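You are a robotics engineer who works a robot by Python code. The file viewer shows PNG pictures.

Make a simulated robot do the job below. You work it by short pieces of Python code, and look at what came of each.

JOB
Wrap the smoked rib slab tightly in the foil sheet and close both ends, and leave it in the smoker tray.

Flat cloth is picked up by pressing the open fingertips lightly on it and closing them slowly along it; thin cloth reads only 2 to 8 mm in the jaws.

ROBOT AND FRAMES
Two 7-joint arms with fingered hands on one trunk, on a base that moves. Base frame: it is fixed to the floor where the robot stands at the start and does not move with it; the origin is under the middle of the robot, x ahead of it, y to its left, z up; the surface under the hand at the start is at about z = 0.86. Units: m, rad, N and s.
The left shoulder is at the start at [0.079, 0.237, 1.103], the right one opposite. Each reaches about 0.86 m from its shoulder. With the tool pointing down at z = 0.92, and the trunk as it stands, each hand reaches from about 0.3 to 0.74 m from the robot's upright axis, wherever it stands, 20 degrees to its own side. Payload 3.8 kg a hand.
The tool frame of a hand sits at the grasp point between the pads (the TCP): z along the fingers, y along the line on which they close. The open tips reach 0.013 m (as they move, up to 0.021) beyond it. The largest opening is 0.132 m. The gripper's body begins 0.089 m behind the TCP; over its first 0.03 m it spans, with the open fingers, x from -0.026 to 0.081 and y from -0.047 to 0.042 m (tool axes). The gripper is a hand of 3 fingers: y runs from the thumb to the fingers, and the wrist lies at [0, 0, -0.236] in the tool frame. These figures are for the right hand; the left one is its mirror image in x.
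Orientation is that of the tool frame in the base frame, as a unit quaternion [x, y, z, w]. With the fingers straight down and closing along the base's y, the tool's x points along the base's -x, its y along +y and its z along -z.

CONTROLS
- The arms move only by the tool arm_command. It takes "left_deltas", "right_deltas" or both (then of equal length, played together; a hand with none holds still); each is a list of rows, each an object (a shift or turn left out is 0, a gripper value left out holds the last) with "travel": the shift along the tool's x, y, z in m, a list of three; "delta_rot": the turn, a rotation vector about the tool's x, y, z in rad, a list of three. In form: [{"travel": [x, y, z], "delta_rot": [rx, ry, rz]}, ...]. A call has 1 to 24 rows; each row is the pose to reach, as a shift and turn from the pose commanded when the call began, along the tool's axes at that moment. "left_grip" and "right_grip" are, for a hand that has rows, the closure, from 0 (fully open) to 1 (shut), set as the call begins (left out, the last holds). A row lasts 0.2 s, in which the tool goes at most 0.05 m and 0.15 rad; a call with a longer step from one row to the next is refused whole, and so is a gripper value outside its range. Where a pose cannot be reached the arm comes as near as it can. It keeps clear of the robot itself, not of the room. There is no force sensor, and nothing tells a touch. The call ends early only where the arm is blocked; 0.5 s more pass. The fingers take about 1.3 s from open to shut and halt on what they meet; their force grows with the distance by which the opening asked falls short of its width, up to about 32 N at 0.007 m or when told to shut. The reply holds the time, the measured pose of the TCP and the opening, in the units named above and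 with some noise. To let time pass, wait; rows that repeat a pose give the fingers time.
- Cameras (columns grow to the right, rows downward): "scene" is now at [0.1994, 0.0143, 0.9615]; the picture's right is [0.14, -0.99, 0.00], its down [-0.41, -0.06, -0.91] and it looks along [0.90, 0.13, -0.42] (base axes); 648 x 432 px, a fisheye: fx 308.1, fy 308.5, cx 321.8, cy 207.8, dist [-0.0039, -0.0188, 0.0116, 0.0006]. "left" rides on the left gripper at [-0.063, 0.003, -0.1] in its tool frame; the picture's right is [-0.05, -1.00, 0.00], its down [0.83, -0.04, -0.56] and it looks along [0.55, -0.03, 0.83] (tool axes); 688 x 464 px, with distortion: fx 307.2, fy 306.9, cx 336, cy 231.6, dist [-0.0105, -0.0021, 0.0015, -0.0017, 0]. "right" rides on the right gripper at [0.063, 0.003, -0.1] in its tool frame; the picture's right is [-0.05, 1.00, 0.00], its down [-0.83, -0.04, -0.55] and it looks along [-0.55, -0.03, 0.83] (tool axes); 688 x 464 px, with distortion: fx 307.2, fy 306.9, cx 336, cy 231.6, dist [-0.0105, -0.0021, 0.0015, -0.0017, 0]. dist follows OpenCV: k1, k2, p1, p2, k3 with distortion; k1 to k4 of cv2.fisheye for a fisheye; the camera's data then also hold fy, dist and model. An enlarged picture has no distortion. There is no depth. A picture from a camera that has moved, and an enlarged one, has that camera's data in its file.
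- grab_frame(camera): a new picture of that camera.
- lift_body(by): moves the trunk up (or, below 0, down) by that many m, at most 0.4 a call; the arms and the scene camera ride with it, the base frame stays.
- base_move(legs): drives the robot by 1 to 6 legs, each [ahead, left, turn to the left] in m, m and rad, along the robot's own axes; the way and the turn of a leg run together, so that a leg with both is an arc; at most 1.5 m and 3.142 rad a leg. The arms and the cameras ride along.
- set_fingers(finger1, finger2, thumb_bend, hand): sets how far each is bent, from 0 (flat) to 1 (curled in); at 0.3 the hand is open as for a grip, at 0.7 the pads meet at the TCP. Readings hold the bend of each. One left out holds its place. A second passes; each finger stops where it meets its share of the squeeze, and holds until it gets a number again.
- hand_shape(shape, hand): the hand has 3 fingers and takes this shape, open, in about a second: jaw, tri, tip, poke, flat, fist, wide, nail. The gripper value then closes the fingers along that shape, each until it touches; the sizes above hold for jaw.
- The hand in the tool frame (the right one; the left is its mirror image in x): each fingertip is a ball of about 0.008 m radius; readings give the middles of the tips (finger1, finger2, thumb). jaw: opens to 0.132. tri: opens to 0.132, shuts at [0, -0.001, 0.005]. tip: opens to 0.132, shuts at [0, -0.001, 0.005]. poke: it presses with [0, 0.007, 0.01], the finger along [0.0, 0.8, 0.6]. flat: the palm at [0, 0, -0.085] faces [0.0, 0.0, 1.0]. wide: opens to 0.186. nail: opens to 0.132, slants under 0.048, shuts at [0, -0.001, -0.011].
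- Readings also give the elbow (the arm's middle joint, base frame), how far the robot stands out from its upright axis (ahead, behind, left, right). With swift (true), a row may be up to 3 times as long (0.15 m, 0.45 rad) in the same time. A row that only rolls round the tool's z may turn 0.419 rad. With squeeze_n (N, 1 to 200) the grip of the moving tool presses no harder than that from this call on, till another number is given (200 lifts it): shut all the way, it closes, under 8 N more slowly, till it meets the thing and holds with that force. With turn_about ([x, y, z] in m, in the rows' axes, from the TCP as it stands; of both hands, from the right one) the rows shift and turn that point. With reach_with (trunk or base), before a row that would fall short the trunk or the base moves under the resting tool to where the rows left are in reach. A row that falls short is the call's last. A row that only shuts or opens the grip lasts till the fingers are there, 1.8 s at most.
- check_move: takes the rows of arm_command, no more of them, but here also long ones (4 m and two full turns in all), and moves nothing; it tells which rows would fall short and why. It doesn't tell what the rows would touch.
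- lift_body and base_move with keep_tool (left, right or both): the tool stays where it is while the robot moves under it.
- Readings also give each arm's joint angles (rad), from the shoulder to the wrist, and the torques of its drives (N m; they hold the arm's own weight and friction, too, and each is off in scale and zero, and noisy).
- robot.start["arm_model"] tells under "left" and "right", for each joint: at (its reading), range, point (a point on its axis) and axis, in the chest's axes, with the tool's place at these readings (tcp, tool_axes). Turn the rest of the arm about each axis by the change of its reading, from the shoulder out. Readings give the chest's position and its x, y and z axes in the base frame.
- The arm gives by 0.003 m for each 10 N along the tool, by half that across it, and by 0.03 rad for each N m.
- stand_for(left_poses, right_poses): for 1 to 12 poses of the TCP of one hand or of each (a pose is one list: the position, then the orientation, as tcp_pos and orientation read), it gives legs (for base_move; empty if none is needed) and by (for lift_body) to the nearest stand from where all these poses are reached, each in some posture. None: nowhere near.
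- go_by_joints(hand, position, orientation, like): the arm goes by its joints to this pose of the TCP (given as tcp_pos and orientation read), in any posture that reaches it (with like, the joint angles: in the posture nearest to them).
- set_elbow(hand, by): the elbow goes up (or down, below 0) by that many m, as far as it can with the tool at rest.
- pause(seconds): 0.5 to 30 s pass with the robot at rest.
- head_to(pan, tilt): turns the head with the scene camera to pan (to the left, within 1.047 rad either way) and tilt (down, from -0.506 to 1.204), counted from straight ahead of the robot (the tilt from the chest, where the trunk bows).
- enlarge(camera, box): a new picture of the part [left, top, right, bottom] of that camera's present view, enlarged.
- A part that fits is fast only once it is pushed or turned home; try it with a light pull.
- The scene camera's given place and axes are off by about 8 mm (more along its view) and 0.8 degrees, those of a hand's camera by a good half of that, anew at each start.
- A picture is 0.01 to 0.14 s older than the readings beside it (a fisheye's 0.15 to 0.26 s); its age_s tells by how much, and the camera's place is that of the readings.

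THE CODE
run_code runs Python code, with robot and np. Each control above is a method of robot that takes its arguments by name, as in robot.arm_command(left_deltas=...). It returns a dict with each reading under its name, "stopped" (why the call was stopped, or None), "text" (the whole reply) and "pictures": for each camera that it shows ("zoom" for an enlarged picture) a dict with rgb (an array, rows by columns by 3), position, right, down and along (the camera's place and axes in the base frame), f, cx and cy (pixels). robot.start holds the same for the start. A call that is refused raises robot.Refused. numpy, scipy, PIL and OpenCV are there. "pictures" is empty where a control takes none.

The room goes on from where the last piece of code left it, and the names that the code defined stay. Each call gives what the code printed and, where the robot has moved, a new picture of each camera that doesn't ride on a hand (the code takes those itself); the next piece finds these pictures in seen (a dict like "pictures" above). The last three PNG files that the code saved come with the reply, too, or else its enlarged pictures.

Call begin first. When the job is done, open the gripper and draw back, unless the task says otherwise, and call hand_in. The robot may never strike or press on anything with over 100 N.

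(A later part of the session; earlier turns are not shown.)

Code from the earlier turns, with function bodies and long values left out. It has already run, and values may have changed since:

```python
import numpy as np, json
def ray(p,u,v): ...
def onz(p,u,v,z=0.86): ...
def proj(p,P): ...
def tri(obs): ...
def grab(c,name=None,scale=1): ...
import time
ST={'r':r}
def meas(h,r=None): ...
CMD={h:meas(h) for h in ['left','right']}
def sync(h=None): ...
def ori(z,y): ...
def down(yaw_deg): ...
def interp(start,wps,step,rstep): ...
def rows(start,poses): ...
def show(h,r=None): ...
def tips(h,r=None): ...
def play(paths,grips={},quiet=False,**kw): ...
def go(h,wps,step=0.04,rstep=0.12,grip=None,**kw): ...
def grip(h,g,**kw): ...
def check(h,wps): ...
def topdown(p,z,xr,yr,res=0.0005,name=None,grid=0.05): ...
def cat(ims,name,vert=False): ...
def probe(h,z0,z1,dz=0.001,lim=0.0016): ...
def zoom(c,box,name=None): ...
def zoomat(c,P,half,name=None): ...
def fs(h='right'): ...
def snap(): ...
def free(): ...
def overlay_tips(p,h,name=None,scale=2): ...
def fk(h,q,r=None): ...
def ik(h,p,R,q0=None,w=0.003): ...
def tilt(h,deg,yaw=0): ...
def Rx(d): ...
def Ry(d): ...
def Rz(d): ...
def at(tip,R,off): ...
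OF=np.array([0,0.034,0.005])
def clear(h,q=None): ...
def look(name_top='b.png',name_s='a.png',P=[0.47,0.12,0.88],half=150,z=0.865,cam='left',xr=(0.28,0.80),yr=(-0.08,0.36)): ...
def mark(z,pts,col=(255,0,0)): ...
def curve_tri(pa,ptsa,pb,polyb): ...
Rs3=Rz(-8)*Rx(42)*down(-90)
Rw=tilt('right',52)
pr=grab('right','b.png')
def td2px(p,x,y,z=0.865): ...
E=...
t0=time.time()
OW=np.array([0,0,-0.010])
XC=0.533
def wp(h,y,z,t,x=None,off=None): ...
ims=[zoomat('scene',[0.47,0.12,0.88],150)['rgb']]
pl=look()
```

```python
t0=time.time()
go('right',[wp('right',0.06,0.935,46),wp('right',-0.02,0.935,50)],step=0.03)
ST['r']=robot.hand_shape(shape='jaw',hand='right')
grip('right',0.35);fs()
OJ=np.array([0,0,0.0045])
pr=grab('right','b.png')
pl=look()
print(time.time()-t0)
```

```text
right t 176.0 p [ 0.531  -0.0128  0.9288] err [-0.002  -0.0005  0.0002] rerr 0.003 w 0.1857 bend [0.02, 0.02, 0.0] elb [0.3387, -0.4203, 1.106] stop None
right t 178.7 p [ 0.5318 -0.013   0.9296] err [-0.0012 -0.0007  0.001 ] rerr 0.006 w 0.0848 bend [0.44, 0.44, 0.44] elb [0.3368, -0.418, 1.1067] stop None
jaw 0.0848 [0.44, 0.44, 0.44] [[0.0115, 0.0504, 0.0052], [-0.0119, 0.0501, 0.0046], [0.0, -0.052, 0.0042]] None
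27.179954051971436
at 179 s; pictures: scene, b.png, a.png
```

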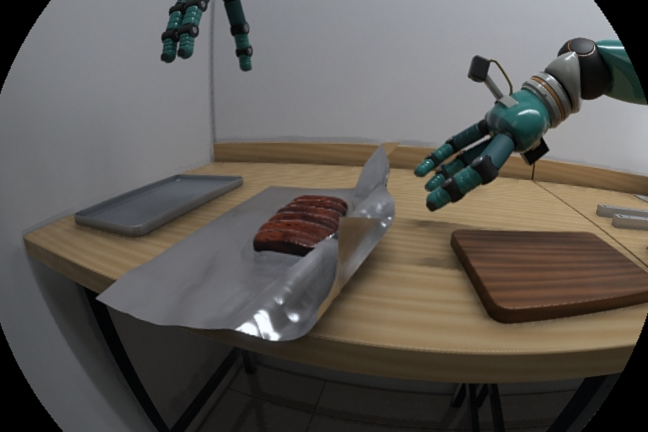

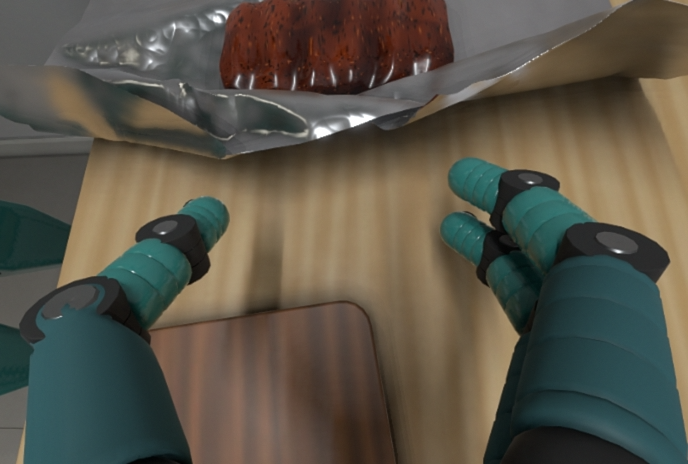

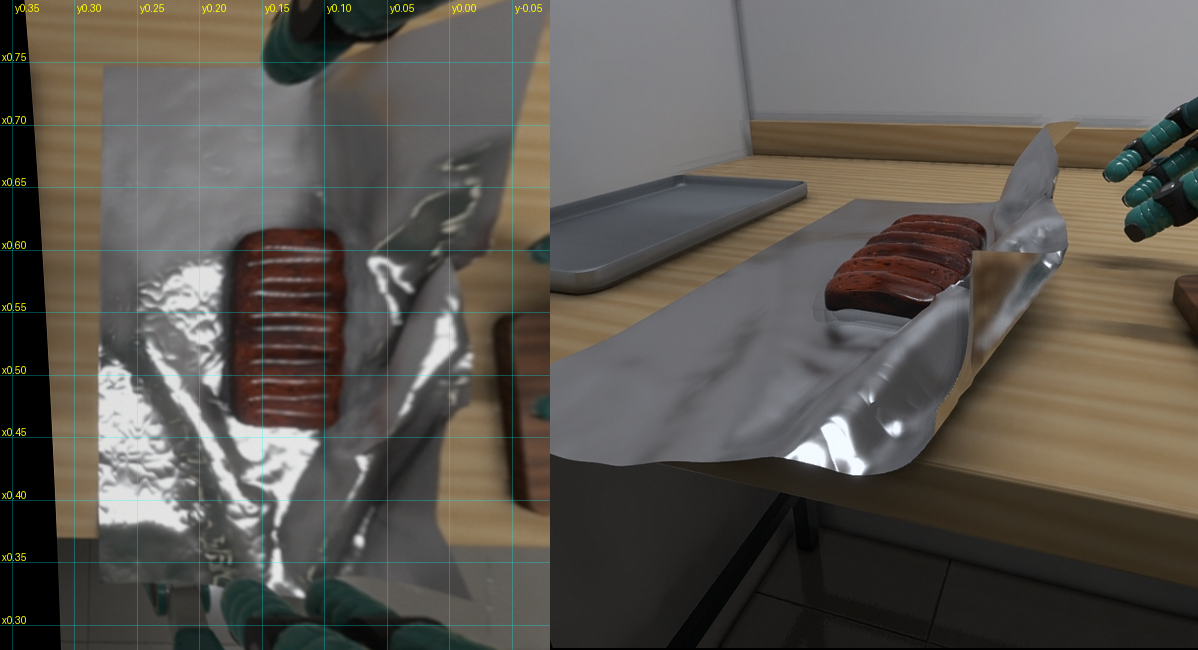

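```python
t0=time.time()
def jp(h,y,z,t,x=None): return at([XC if x is None else x,y,z],Ry(-4)*tilt(h,t),OJ)
go('right',[jp('right',-0.005,0.885,50),jp('right',0.01,0.877,50)],step=0.02)
go('right',[jp('right',0.042,0.879,50),jp('right',0.055,0.897,50),jp('right',0.072,0.912,50),jp('right',0.095,0.918,46)],step=0.012)
ims=[zoomat('scene',[0.47,0.12,0.88],150)['rgb']]
ims.append(grab('right')['rgb']);cat(ims,'b.png')
go('right',[jp('right',0.115,0.916,40),jp('right',0.13,0.911,34)],step=0.01)
pl=look()
grab('right','c.png')
print(time.time()-t0)
```

```text
right t 180.1 p [0.5316 0.0074 0.8798] err [-0.0012  0.0008 -0.0001] rerr 0.007 w 0.0839 bend [0.44, 0.44, 0.44] elb [0.3429, -0.4071, 1.0828] stop None
right t 182.4 p [0.5337 0.0935 0.9218] err [0.0009 0.0017 0.0007] rerr 0.005 w 0.0839 bend [0.44, 0.44, 0.44] elb [0.3773, -0.3369, 1.1235] stop None
right t 184.4 p [0.5325 0.1276 0.915 ] err [-0.0002  0.0001  0.0003] rerr 0.008 w 0.0839 bend [0.44, 0.44, 0.44] elb [0.3899, -0.2727, 1.1571] stop None
68.23853778839111
at 185 s; pictures: scene, b.png, a.png, c.png
```

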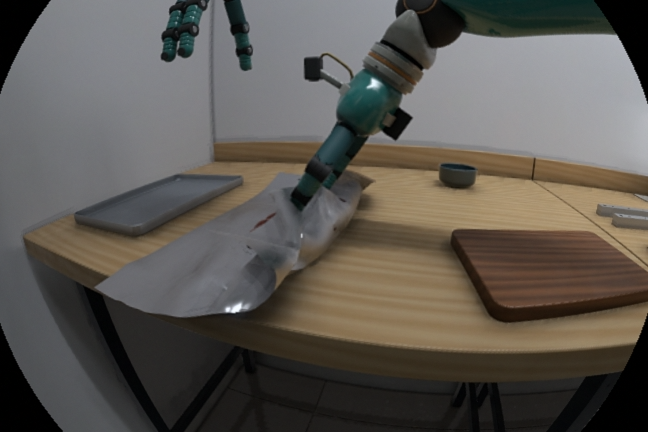

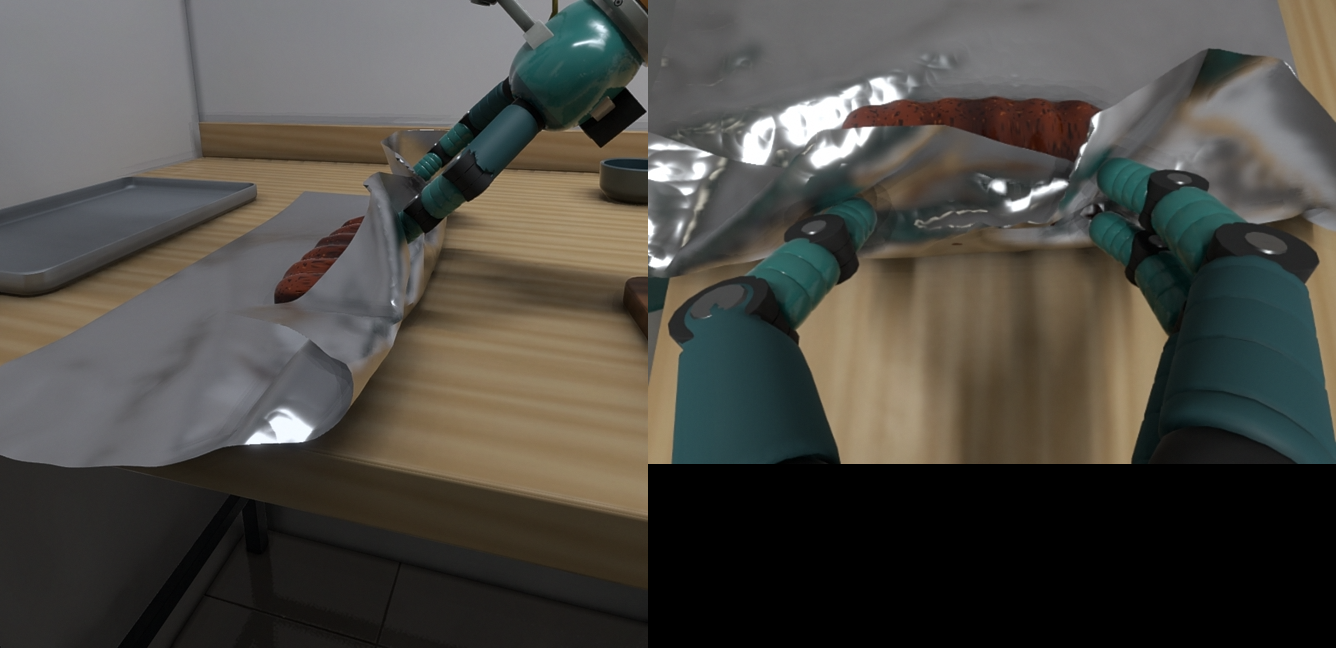

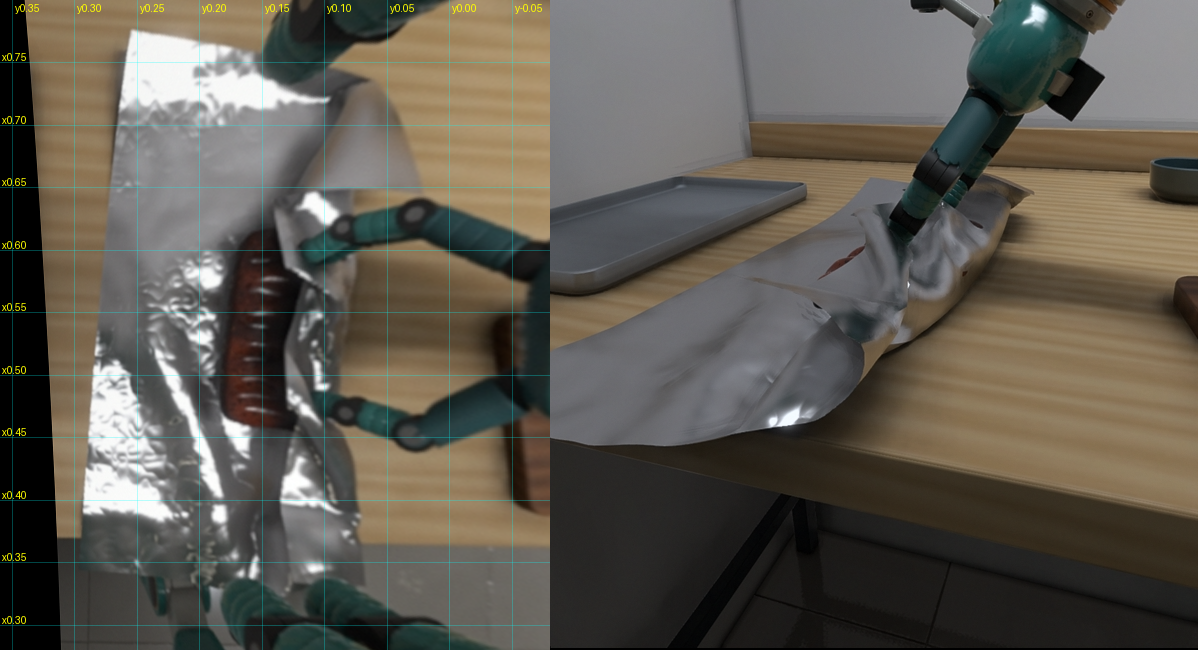

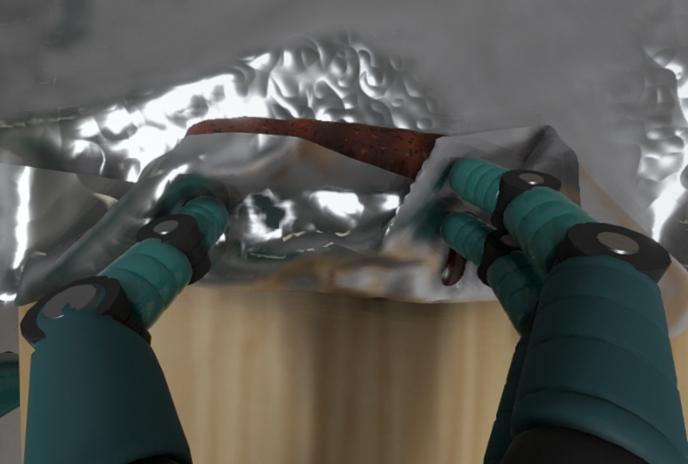

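```python
t0=time.time()
go('right',[jp('right',0.136,0.906,25)],step=0.004,rstep=0.08)
z0=CMD['right'][0][2]
probe('right',z0-0.002,z0-0.010,0.002,lim=0.001)
pl=look()
grab('right','c.png')
print(time.time()-t0)
```

```text
right t 186.5 p [0.5349 0.1341 0.911 ] err [0.0022 0.     0.0009] rerr 0.007 w 0.0839 bend [0.44, 0.44, 0.44] elb [0.3934, -0.2315, 1.1731] stop None
0.9081 e -0.0012 tipz [0.9105 0.9012 0.8995] [0.44, 0.44, 0.44] [13.9, 6.92, 6.4, -0.88, 0.11, 0.54, -0.01]
0.9061 e 0.0007 tipz [0.9104 0.9011 0.8994] [0.44, 0.44, 0.44] [14.02, 7.29, 6.76, -0.86, 0.15, 0.43, 0.03]
0.9041 e 0.0014 tipz [0.9092 0.8999 0.898 ] [0.44, 0.44, 0.44] [13.37, 7.35, 5.48, -0.69, 0.12, 0.22, 0.08]
0.9021 e 0.0029 tipz [0.9089 0.8995 0.8974] [0.44, 0.44, 0.44] [12.13, 6.38, 4.81, -0.49, 0.15, -0.09, 0.05]
53.37364673614502
at 189 s; pictures: scene, a.png, c.png
```

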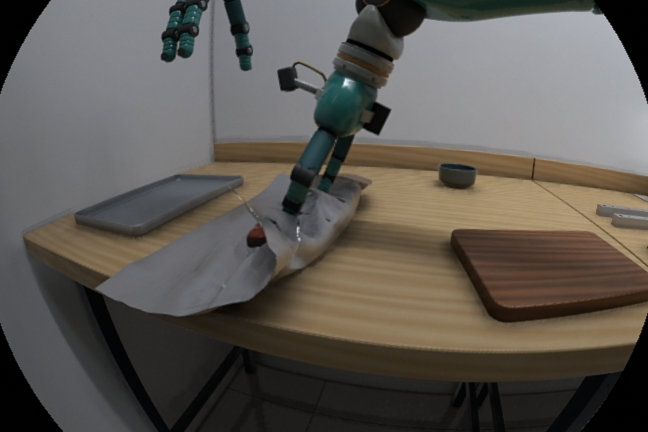

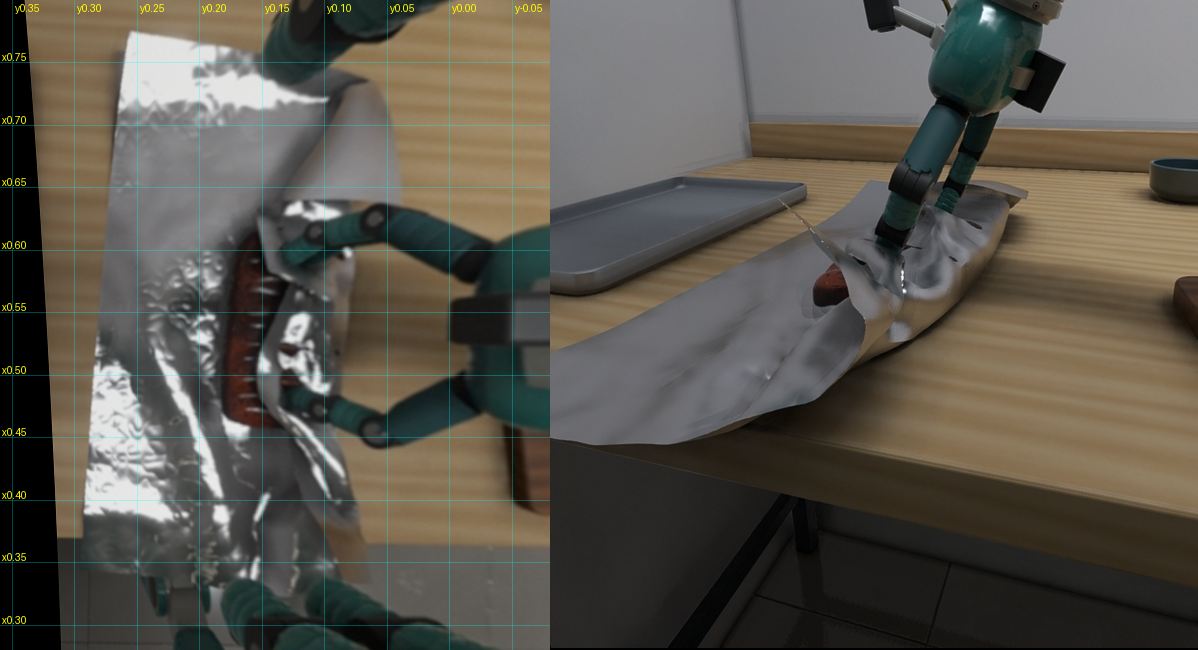

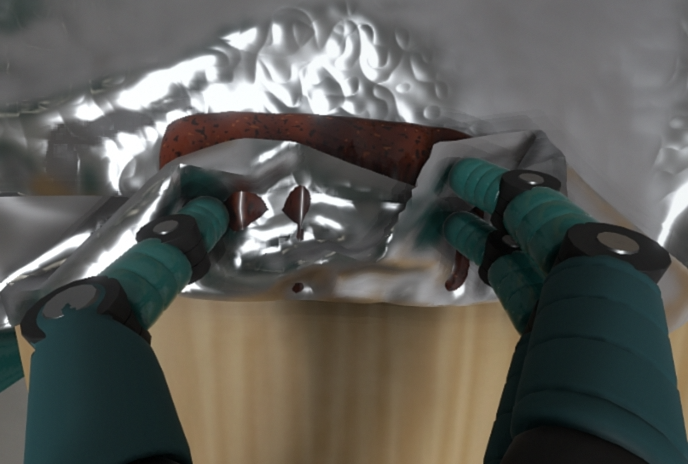

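```python
t0=time.time()
p0=CMD['right'][0]
go('right',[(p0+[0,0,0.0012],None),(p0+[0,0.013,0.0012],None)],step=0.004)
ims=[grab('right')['rgb']]
go('right',[(p0+[0,0.010,0.03],None),(p0+[0,-0.05,0.09],None),(p0+[0,-0.10,0.10],Ry(-4)*tilt('right',50))],step=0.03)
pr=grab('right');ims.append(pr['rgb']);cat(ims,'c.png')
pl=look()
print(time.time()-t0)
```

```text
right t 190.9 p [0.5345 0.1471 0.9049] err [0.0018 0.     0.0016] rerr 0.006 w 0.0853 bend [0.44, 0.44, 0.44] elb [0.3931, -0.2179, 1.1737] stop None
right t 193.3 p [0.534  0.0338 1.0035] err [ 0.0013 -0.0003  0.0014] rerr 0.002 w 0.0854 bend [0.44, 0.44, 0.44] elb [0.3521, -0.3952, 1.1545] stop None
55.109440326690674
at 193 s; pictures: scene, c.png, a.png
```

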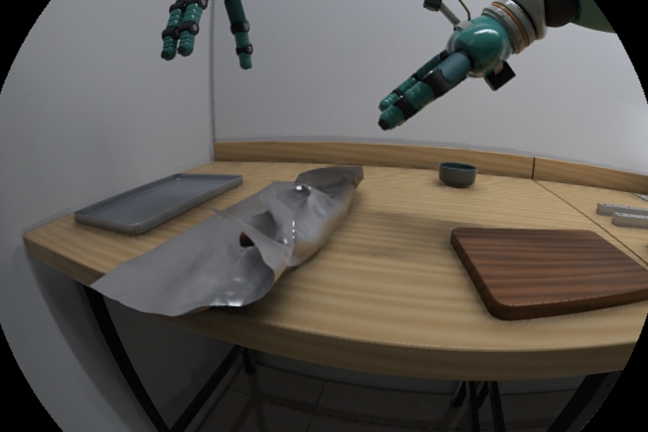

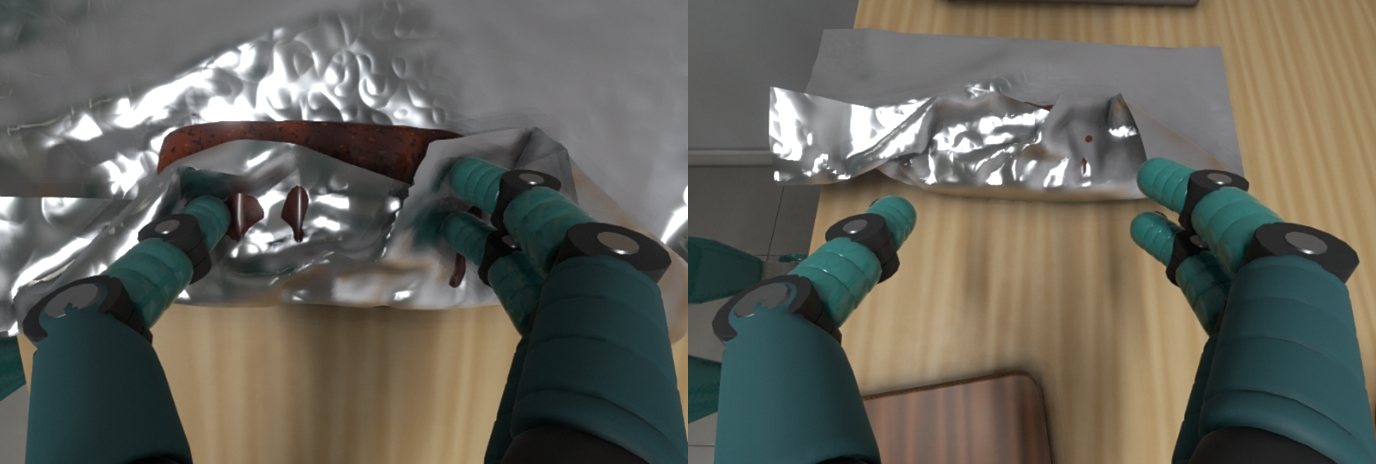

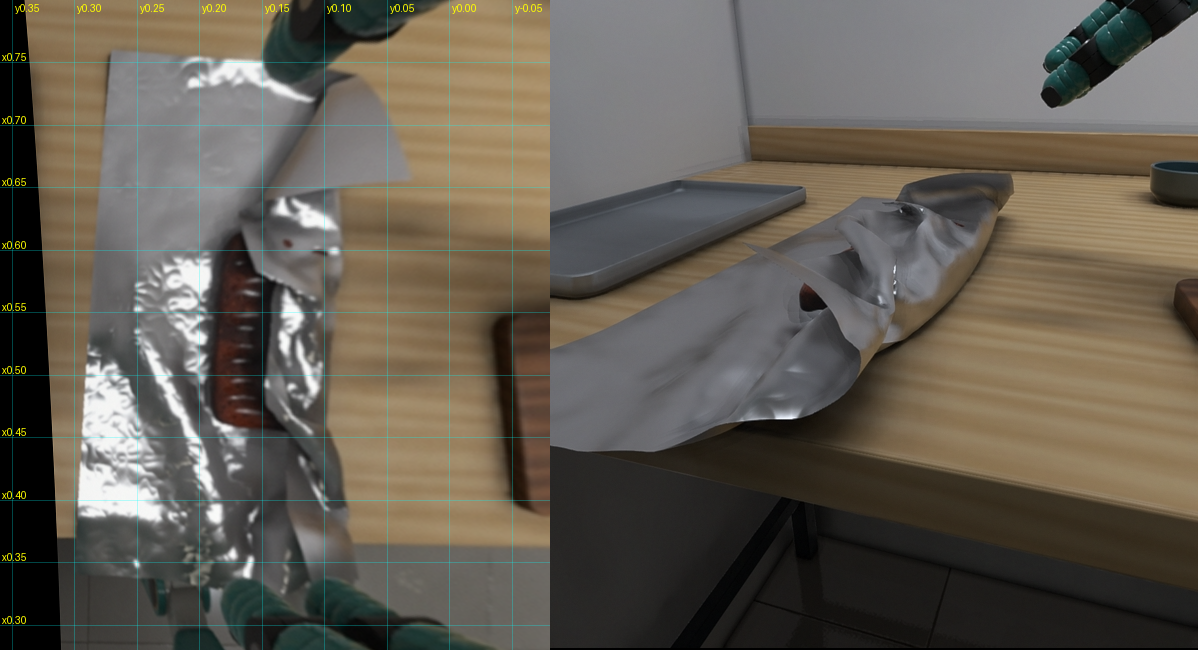

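```python
t0=time.time()
go('right',[([0.67,-0.02,0.97],Rz(-10)*tilt('right',66))],grip=0.0,rstep=0.14);print(clear('right'))
pr=grab('right','b.png',1.5)
zl=zoomat('left',[0.67,0.12,0.89],110,'a.png')
print(time.time()-t0)
```

```text
right t 194.6 p [ 0.6711 -0.0197  0.9703] err [0.0011 0.0003 0.0003] rerr 0.005 w 0.1315 bend [0.3, 0.3, 0.3] elb [0.3633, -0.3608, 1.0708] stop None
0.107
8.818474054336548
at 195 s; pictures: scene, b.png, a.png
```

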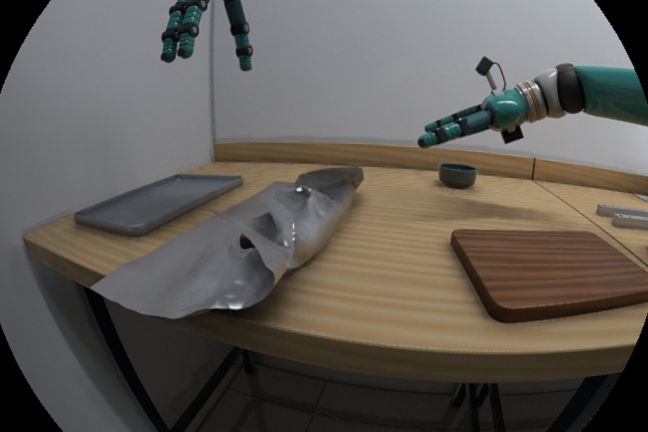

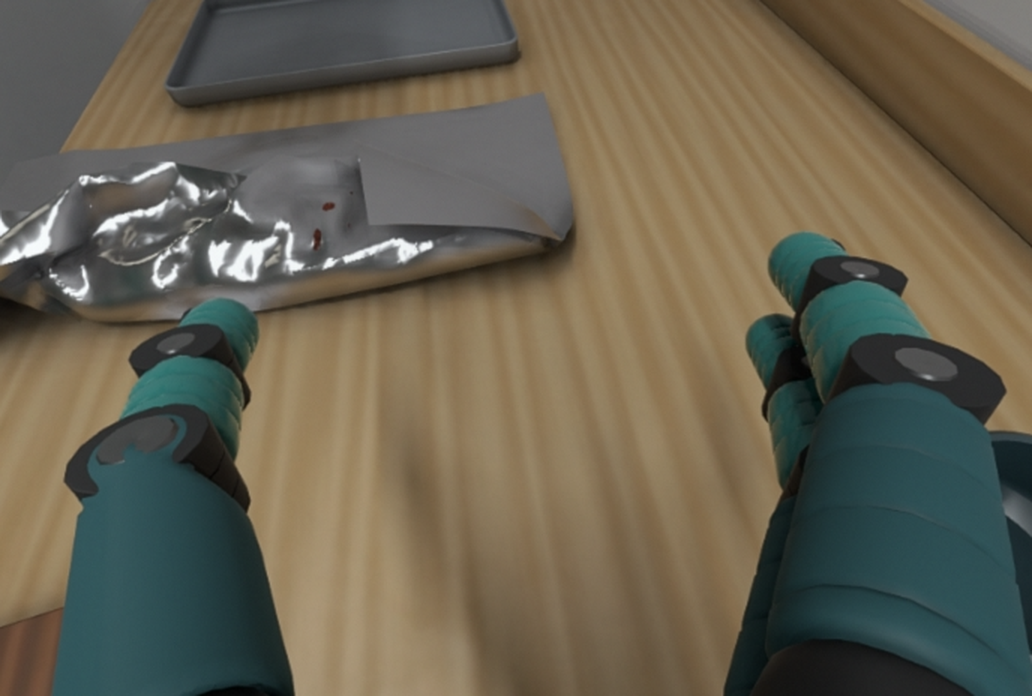

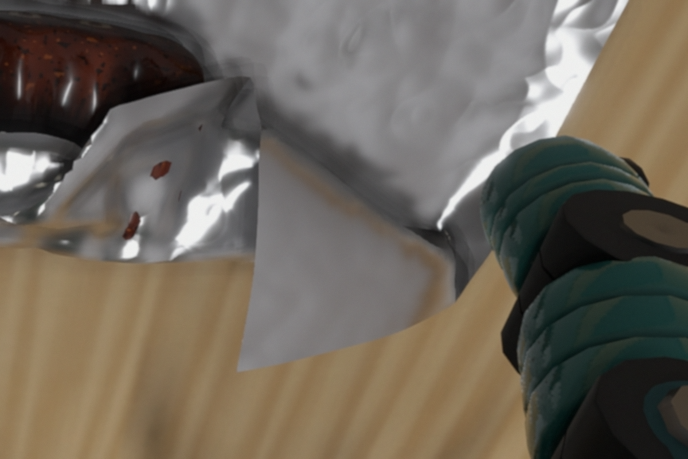

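```python
for a,b in [((238,371),(368,224)),((252,80),(358,157)),((456,300),(560,238)),((108,108),(247,176)),((161,169),(329,206)),((133,225),(317,238))]:
    print(tri([(zl,*a),(pr,b[0]/1.5,b[1]/1.5)]))
curve_tri(zl,[(260,130),(255,250),(330,352),(405,330)],pr,np.array([(358,157),(362,190),(368,224),(440,226),(510,229),(560,238)])/1.5)
```

```text
(array([0.6283, 0.0818, 0.926 ]), [0.0023, 0.0023])
(array([0.6175, 0.1799, 0.8962]), [0.0037, 0.0037])
(array([0.7218, 0.0901, 0.8882]), [0.0022, 0.0022])
(array([0.5634, 0.1679, 0.9049]), [0.0116, 0.0116])
(array([0.5969, 0.1432, 0.8913]), [0.0019, 0.0019])
(array([0.5907, 0.1189, 0.8905]), [0.0022, 0.0022])
(260, 130) [0.6408 0.1465 0.8626] 0.0002 [277. 150.]
(255, 250) [0.6388 0.1128 0.8934] 0.0003 [271. 150.]
(330, 352) [0.6684 0.0821 0.9133] 0.0002 [309. 151.]
(405, 330) [0.7011 0.0839 0.9008] 0.0001 [352. 155.]
at 195 s; pictures: none, as the robot has not moved
```

```python
t0=time.time()
Rs4=Rz(-20)*Rx(42)*down(-90)
go('right',[at([0.63,0.02,0.93],Rs4,OF)],grip=0.6,rstep=0.145)
go('right',[at([0.635,0.055,0.902],Rs4,OF)],step=0.02)
ims=[grab('right')['rgb']]
go('right',[at([0.648,0.100,0.904],Rs4,OF),at([0.658,0.118,0.92],Rs4,OF),at([0.672,0.14,0.928],Rs4,OF)],step=0.012)
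ims.append(grab('right')['rgb']);cat(ims,'b.png')
pl=look()
print(time.time()-t0)
```

```text
right t 197.4 p [0.6378 0.0412 0.9573] err [0.0003 0.0006 0.0008] rerr 0.005 w 0.0523 bend [0.54, 0.55, 0.54] elb [0.375, -0.3033, 1.222] stop None
right t 198.4 p [0.6442 0.0756 0.9271] err [ 0.0017  0.     -0.0014] rerr 0.006 w 0.0523 bend [0.54, 0.55, 0.54] elb [0.385, -0.2706, 1.1963] stop None
right t 201.0 p [0.6807 0.1609 0.9538] err [ 0.0012  0.0003 -0.0007] rerr 0.005 w 0.0523 bend [0.54, 0.55, 0.54] elb [0.3821, -0.1585, 1.1627] stop None
34.701496839523315
at 201 s; pictures: scene, b.png, a.png
```

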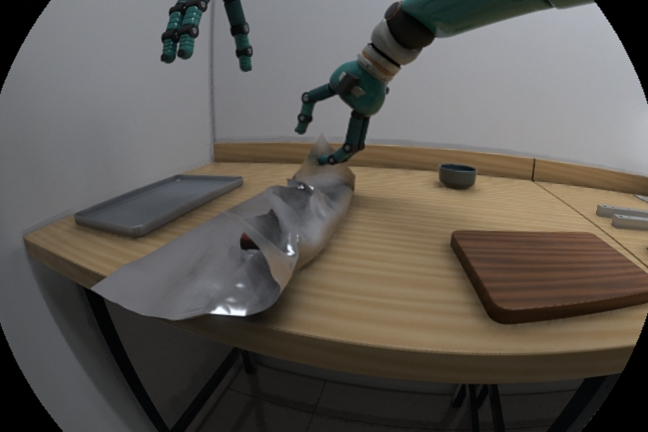

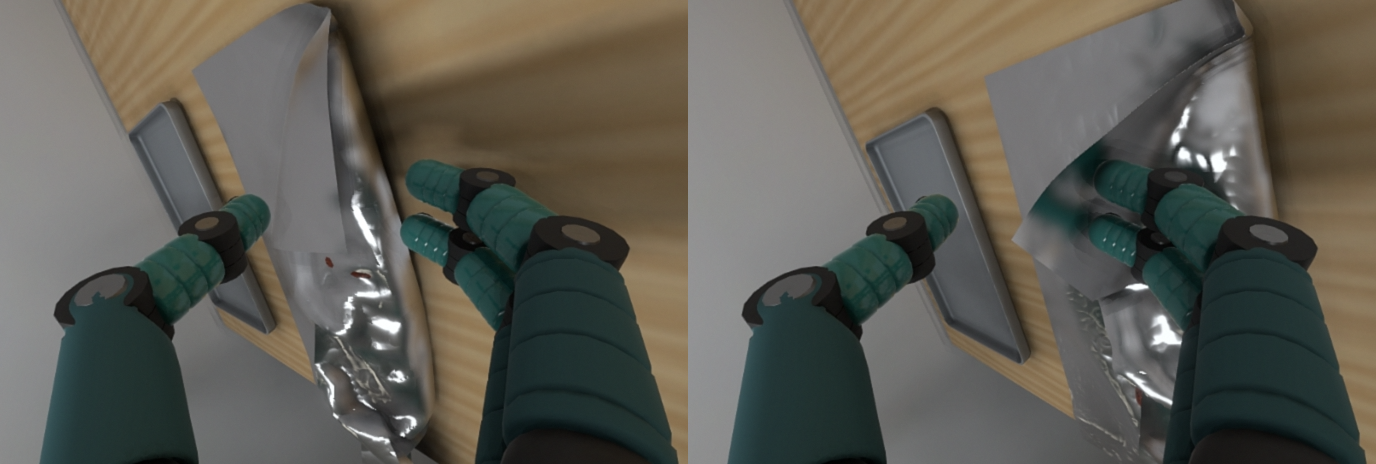

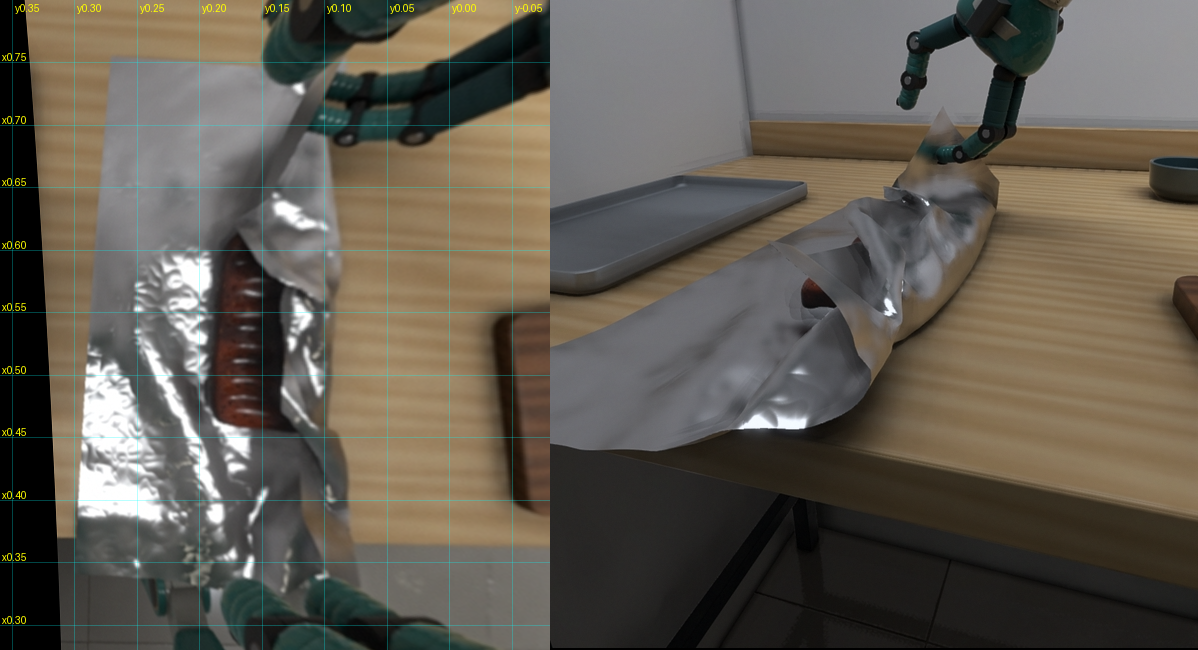

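```python
t0=time.time()
Rs5=Rz(-32)*Rx(42)*down(-90)
wps=[at([0.683,0.158,0.922],Rs5,OF),at([0.690,0.172,0.902],Rs5,OF),at([0.692,0.176,0.878],Rs5,OF)]
check('right',wps)
go('right',wps,step=0.012)
ims=[grab('right')['rgb']]
go('right',[at([0.68,0.16,0.93],Rs5,OF),at([0.62,0.08,0.97],Rs4,OF)],step=0.03)
pr=grab('right');ims.append(pr['rgb']);cat(ims,'b.png')
pl=look()
print(time.time()-t0)
```

```text
right hand would fall short: row 3 (row 3: the arm is stretched; short by 0.013 m and 0.0 rad; the last pose is in reach with the trunk moved by -0.05 m; with reach_with the robot looks for a place from which the rows are in reach)
right fingertips at the last pose, as now bent (base frame): [[0.703, 0.17, 0.878], [0.682, 0.183, 0.878], [0.719, 0.22, 0.925]]
right t 202.6 p [0.7013 0.1915 0.9214] err [-0.0023 -0.0031  0.0169] rerr 0.006 w 0.0523 bend [0.54, 0.55, 0.54] elb [0.3575, -0.0893, 1.116] stop None
right t 204.5 p [0.6258 0.0995 1.012 ] err [-0.0017 -0.0011  0.0155] rerr 0.007 w 0.0524 bend [0.54, 0.54, 0.54] elb [0.3761, -0.2716, 1.2372] stop None
41.501264333724976
at 205 s; pictures: scene, b.png, a.png
```

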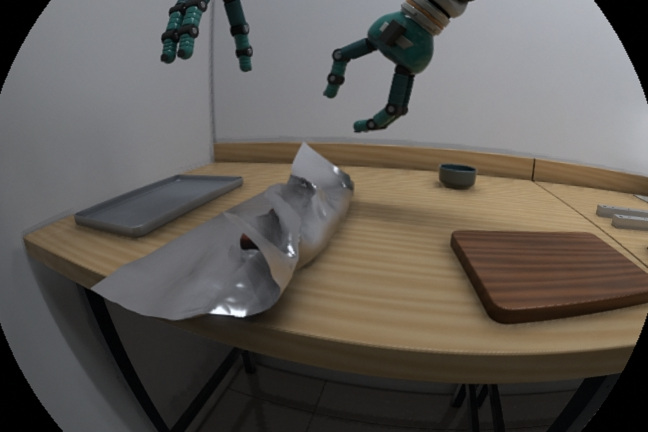

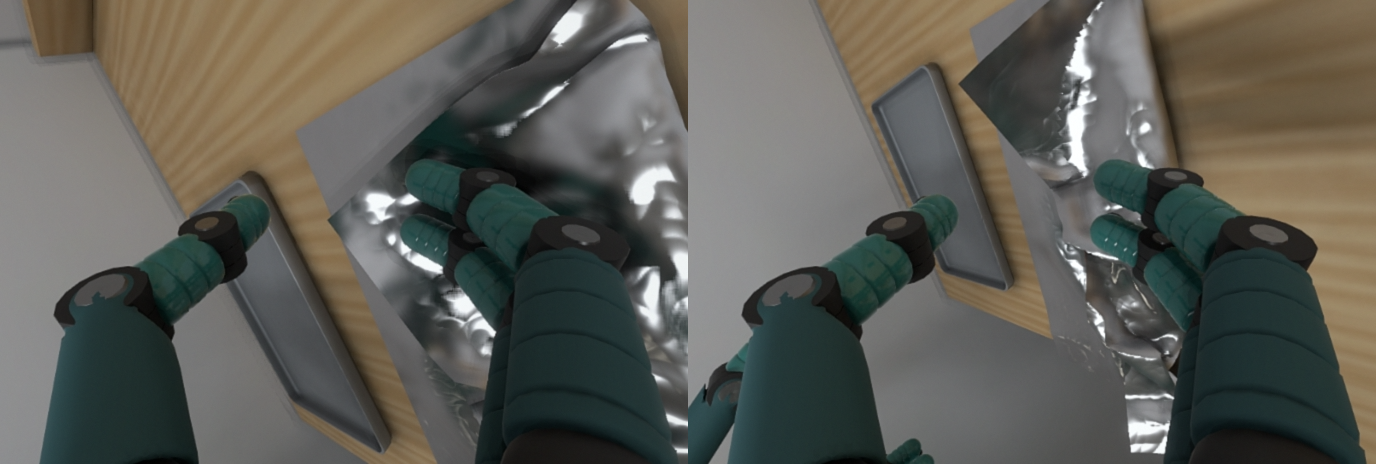

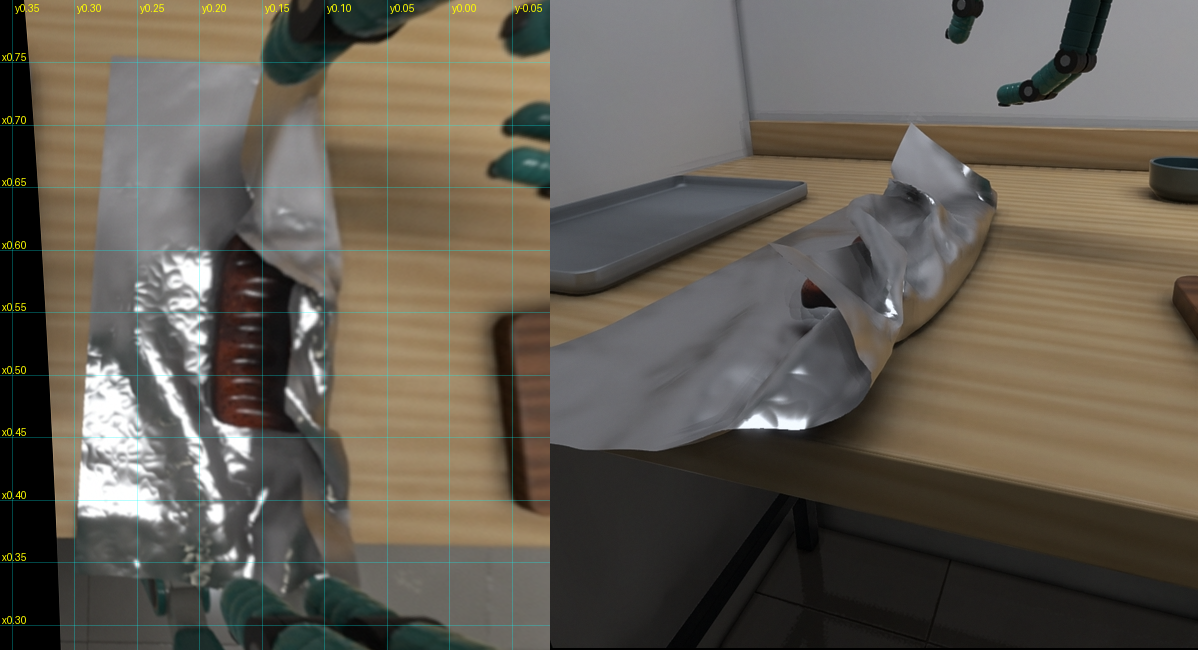

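```python
t0=time.time()
sync()
_play=play
def play(paths,grips={},quiet=False,**kw):
    ok=_play(paths,grips,quiet,**kw)
    tx=ST['r']['text']
    ls=[l for l in tx.split('\n') if 'short' in l]
    if ls:
        print('SHORT:',ls)
        for h in paths: sync(h)
        return False
    return ok
ST['r']=robot.base_move(legs=[[0.06,0.0,0.0]]);sync()
print(ST['r']['text'])
print(time.time()-t0)
```

```text
t: 205.8
left_tcp_pos: [0.5814, 0.2389, 1.0774]
left_orientation: [-0.707, 0.707, 0.001, 0.0]
left_grip_width: 0.132
left_shape: jaw
left_bend: [0.3, 0.3, 0.3]
left_fingertips: [[-0.0119, 0.0742, 0.0051], [0.0118, 0.0737, 0.0056], [0.0011, -0.0748, 0.0041]]
left_joint angles: [2.037, 1.223, -1.222, 1.552, -1.286, 1.817, 0.834]
left_joint torques: [17.48, 4.31, 4.17, -2.62, 0.03, 0.17, 0.0]
left_elbow: [0.3666, 0.4328, 1.2352]
right_tcp_pos: [0.6875, 0.0985, 1.0103]
right_orientation: [0.921, -0.161, 0.06, -0.351]
right_grip_width: 0.0524
right_shape: jaw
right_bend: [0.54, 0.54, 0.54]
right_fingertips: [[0.0116, 0.0337, 0.0048], [-0.0119, 0.0338, 0.0043], [-0.0003, -0.0353, 0.0041]]
right_joint angles: [2.194, 0.682, -1.745, 1.248, 2.318, -0.679, 2.674]
right_joint torques: [14.86, 7.86, 6.38, -2.3, 0.27, 0.45, -0.09]
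right_elbow: [0.4396, -0.268, 1.2391]
trunk travel left (down, up): [-0.423, 0.059]
robot x, y, heading: [0.0609, 0.0003, -0.002]
stands out: [0.683, 0.28, 0.5, 0.347]
chest position: [0.0844, -0.0007, 1.1264]
chest axes: [[0.9367, 0.0, -0.3502], [0.0, 1.0, 0.0], [0.3502, 0.0, 0.9367]]
head pan, tilt: [0.25, 0.3]
2.3396639823913574
at 206 s; pictures: scene
```

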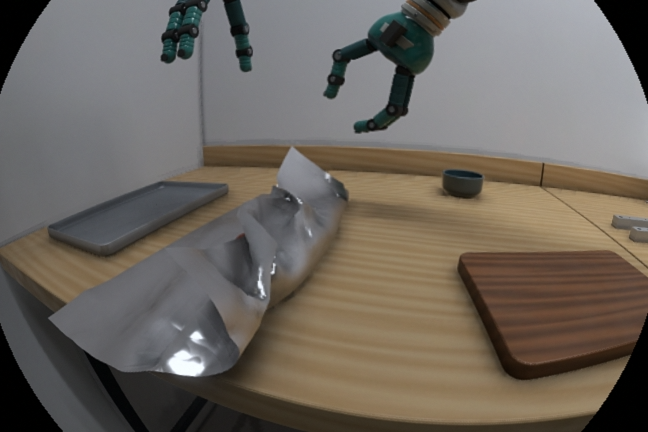

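```python
t0=time.time()
play({'left':interp(CMD['left'],[([0.55,0.30,1.08],down(180))],0.04,0.14),'right':interp(CMD['right'],[jp('right',0.10,0.96,30,0.687)],0.04,0.145)})
go('right',[jp('right',0.125,0.93,30,0.687),jp('right',0.155,0.912,25,0.687),jp('right',0.175,0.89,20,0.687),jp('right',0.178,0.876,18,0.687)],step=0.012)
print(tips('right'))
ims=[grab('right')['rgb']]
pl=look()
cat(ims,'b.png')
print(time.time()-t0)
```

```text
left t 209.2 p [0.5495 0.2999 1.0794] err [-0.0005 -0.0001 -0.0006] rerr 0.003 w 0.132 bend [0.3, 0.3, 0.3] elb [0.3252, 0.4791, 1.2329] stop None
right t 209.2 p [0.6861 0.0964 0.9639] err [-0.0006 -0.0014  0.    ] rerr 0.004 w 0.0524 bend [0.54, 0.54, 0.54] elb [0.4515, -0.2237, 1.1754] stop None
right t 211.7 p [0.6852 0.1651 0.9024] err [-0.0015 -0.0115  0.0221] rerr 0.069 w 0.0524 bend [0.54, 0.54, 0.54] elb [0.4162, -0.0811, 1.1338] stop None
SHORT: ['right hand out of reach, approached as far as the arm can: row 10 (row 10: the arm is stretched; short by 0.01 m and 0.035 rad)']
[[0.7188 0.1777 0.9048]
 [0.7195 0.1557 0.8965]
 [0.6503 0.1663 0.8959]]
35.7753164768219
at 212 s; pictures: scene, a.png, b.png
```

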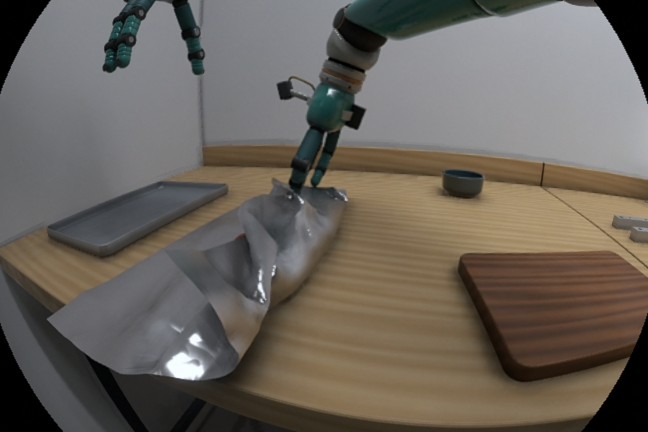

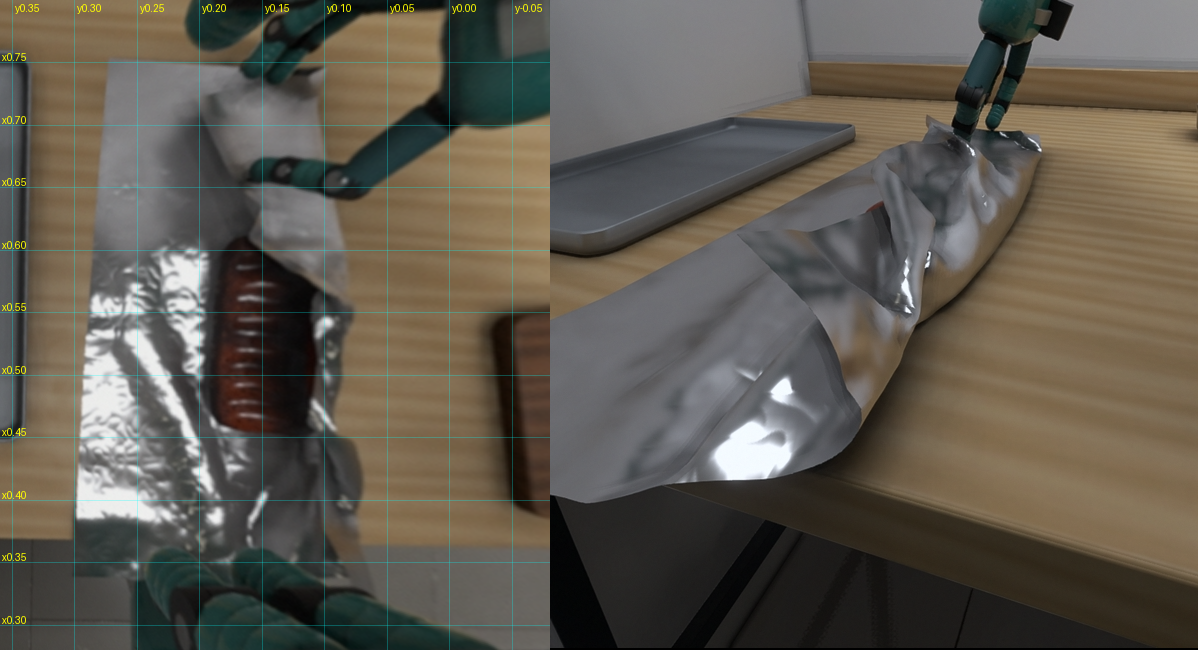

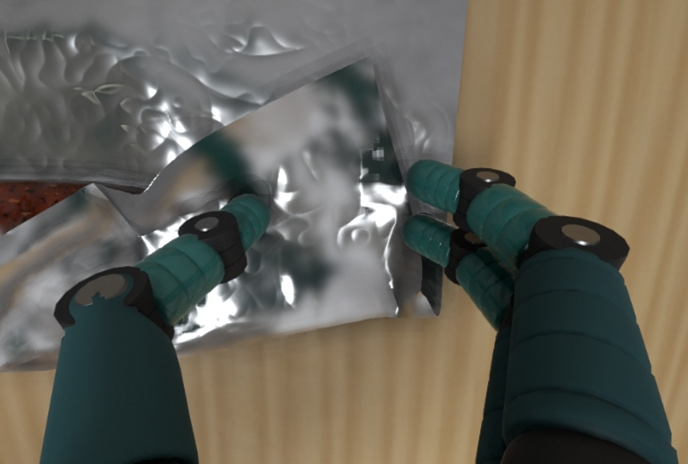

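```python
t0=time.time()
go('right',[jp('right',0.16,0.912,22,0.665)],step=0.015)
ST['r']=robot.lift_body(by=-0.05,keep_tool='both');sync();print(ST['r']['chest position'],ST['r']['trunk travel left (down, up)'],ST['r']['stopped'])
go('right',[jp('right',0.172,0.89,20,0.665),jp('right',0.175,0.877,20,0.665)],step=0.01)
print(tips('right'))
ims=[grab('right')['rgb']]
pl=look()
cat(ims,'b.png')
print(time.time()-t0)
```

```text
right t 213.0 p [0.6628 0.1584 0.915 ] err [-0.0019  0.0001 -0.0012] rerr 0.008 w 0.0524 bend [0.54, 0.54, 0.54] elb [0.4391, -0.1439, 1.1559] stop None
[0.101, 0.0004, 1.0716] [-0.373, 0.109] None
right t 215.9 p [0.6633 0.173  0.8811] err [-0.0014 -0.0005 -0.0001] rerr 0.001 w 0.0524 bend [0.54, 0.54, 0.54] elb [0.4573, -0.1336, 1.1144] stop None
[[0.697  0.1855 0.8829]
 [0.6976 0.1633 0.8754]
 [0.6284 0.1741 0.8747]]
70.89920902252197
at 216 s; pictures: scene, a.png, b.png
```

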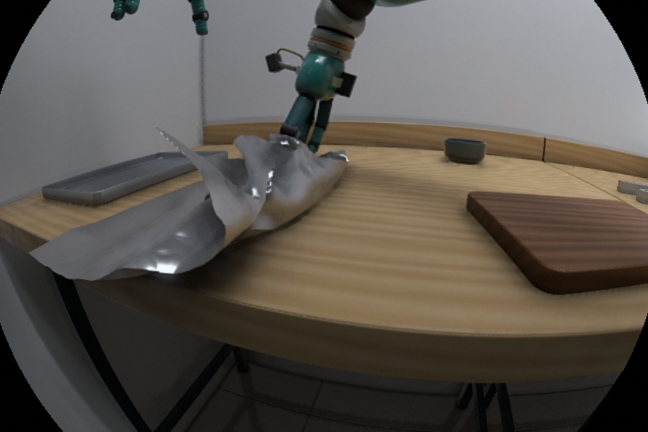

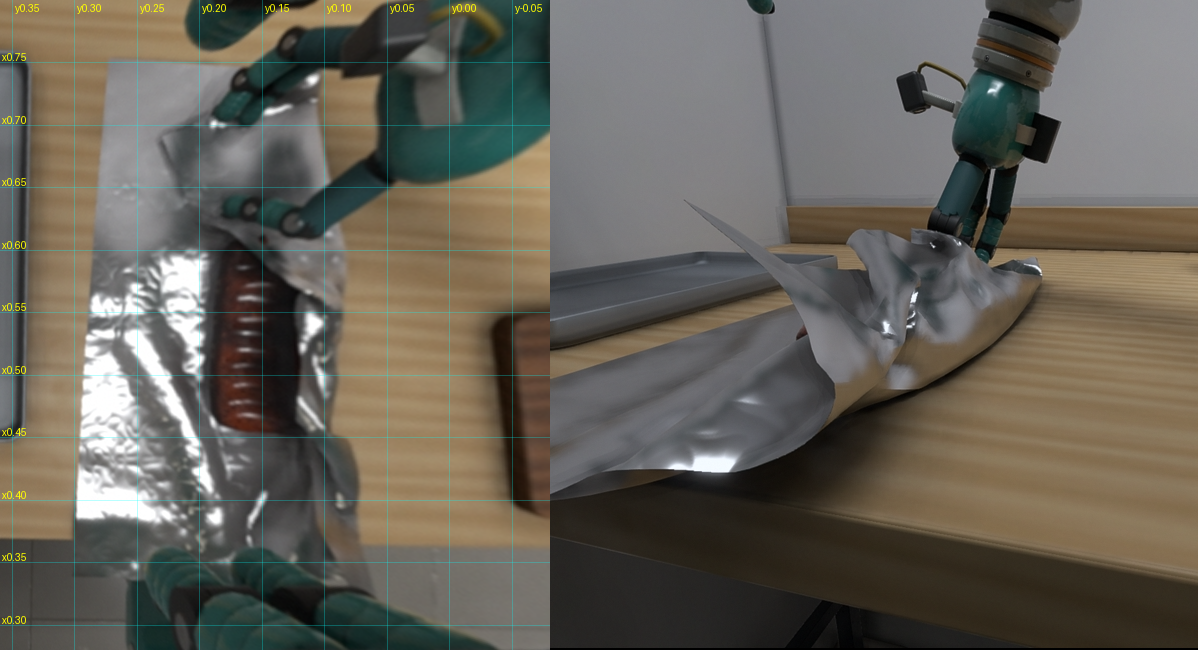

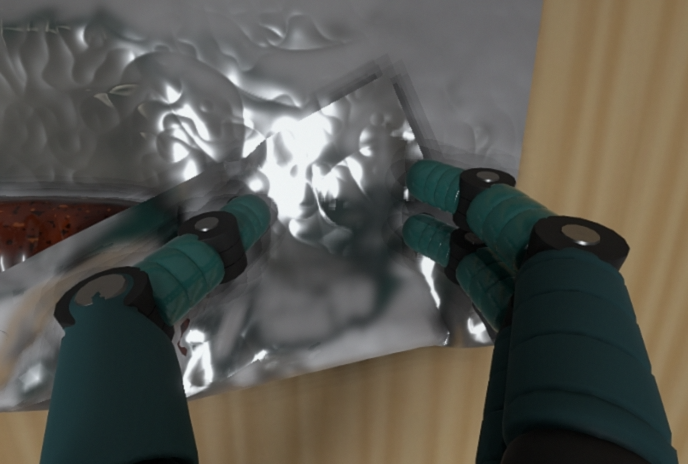

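```python
t0=time.time()
go('right',[jp('right',0.175,0.8735,20,0.665)],step=0.01)
go('right',[jp('right',0.160,0.8735,20,0.69)],step=0.006)
print(tips('right'))
ims=[grab('right')['rgb']]
pl=look()
cat(ims,'b.png')
print(time.time()-t0)
```

```text
right t 216.4 p [0.6653 0.1721 0.8774] err [ 0.0006 -0.0014 -0.0003] rerr 0.002 w 0.0524 bend [0.54, 0.54, 0.54] elb [0.4569, -0.1337, 1.1153] stop None
right t 217.9 p [0.6886 0.1592 0.8778] err [-0.0011  0.0007  0.0001] rerr 0.006 w 0.0534 bend [0.54, 0.54, 0.54] elb [0.4519, -0.1177, 1.1053] stop None
[[0.7223 0.1717 0.8795]
 [0.7229 0.1495 0.8719]
 [0.6532 0.1605 0.8717]]
45.99682307243347
at 218 s; pictures: scene, a.png, b.png
```

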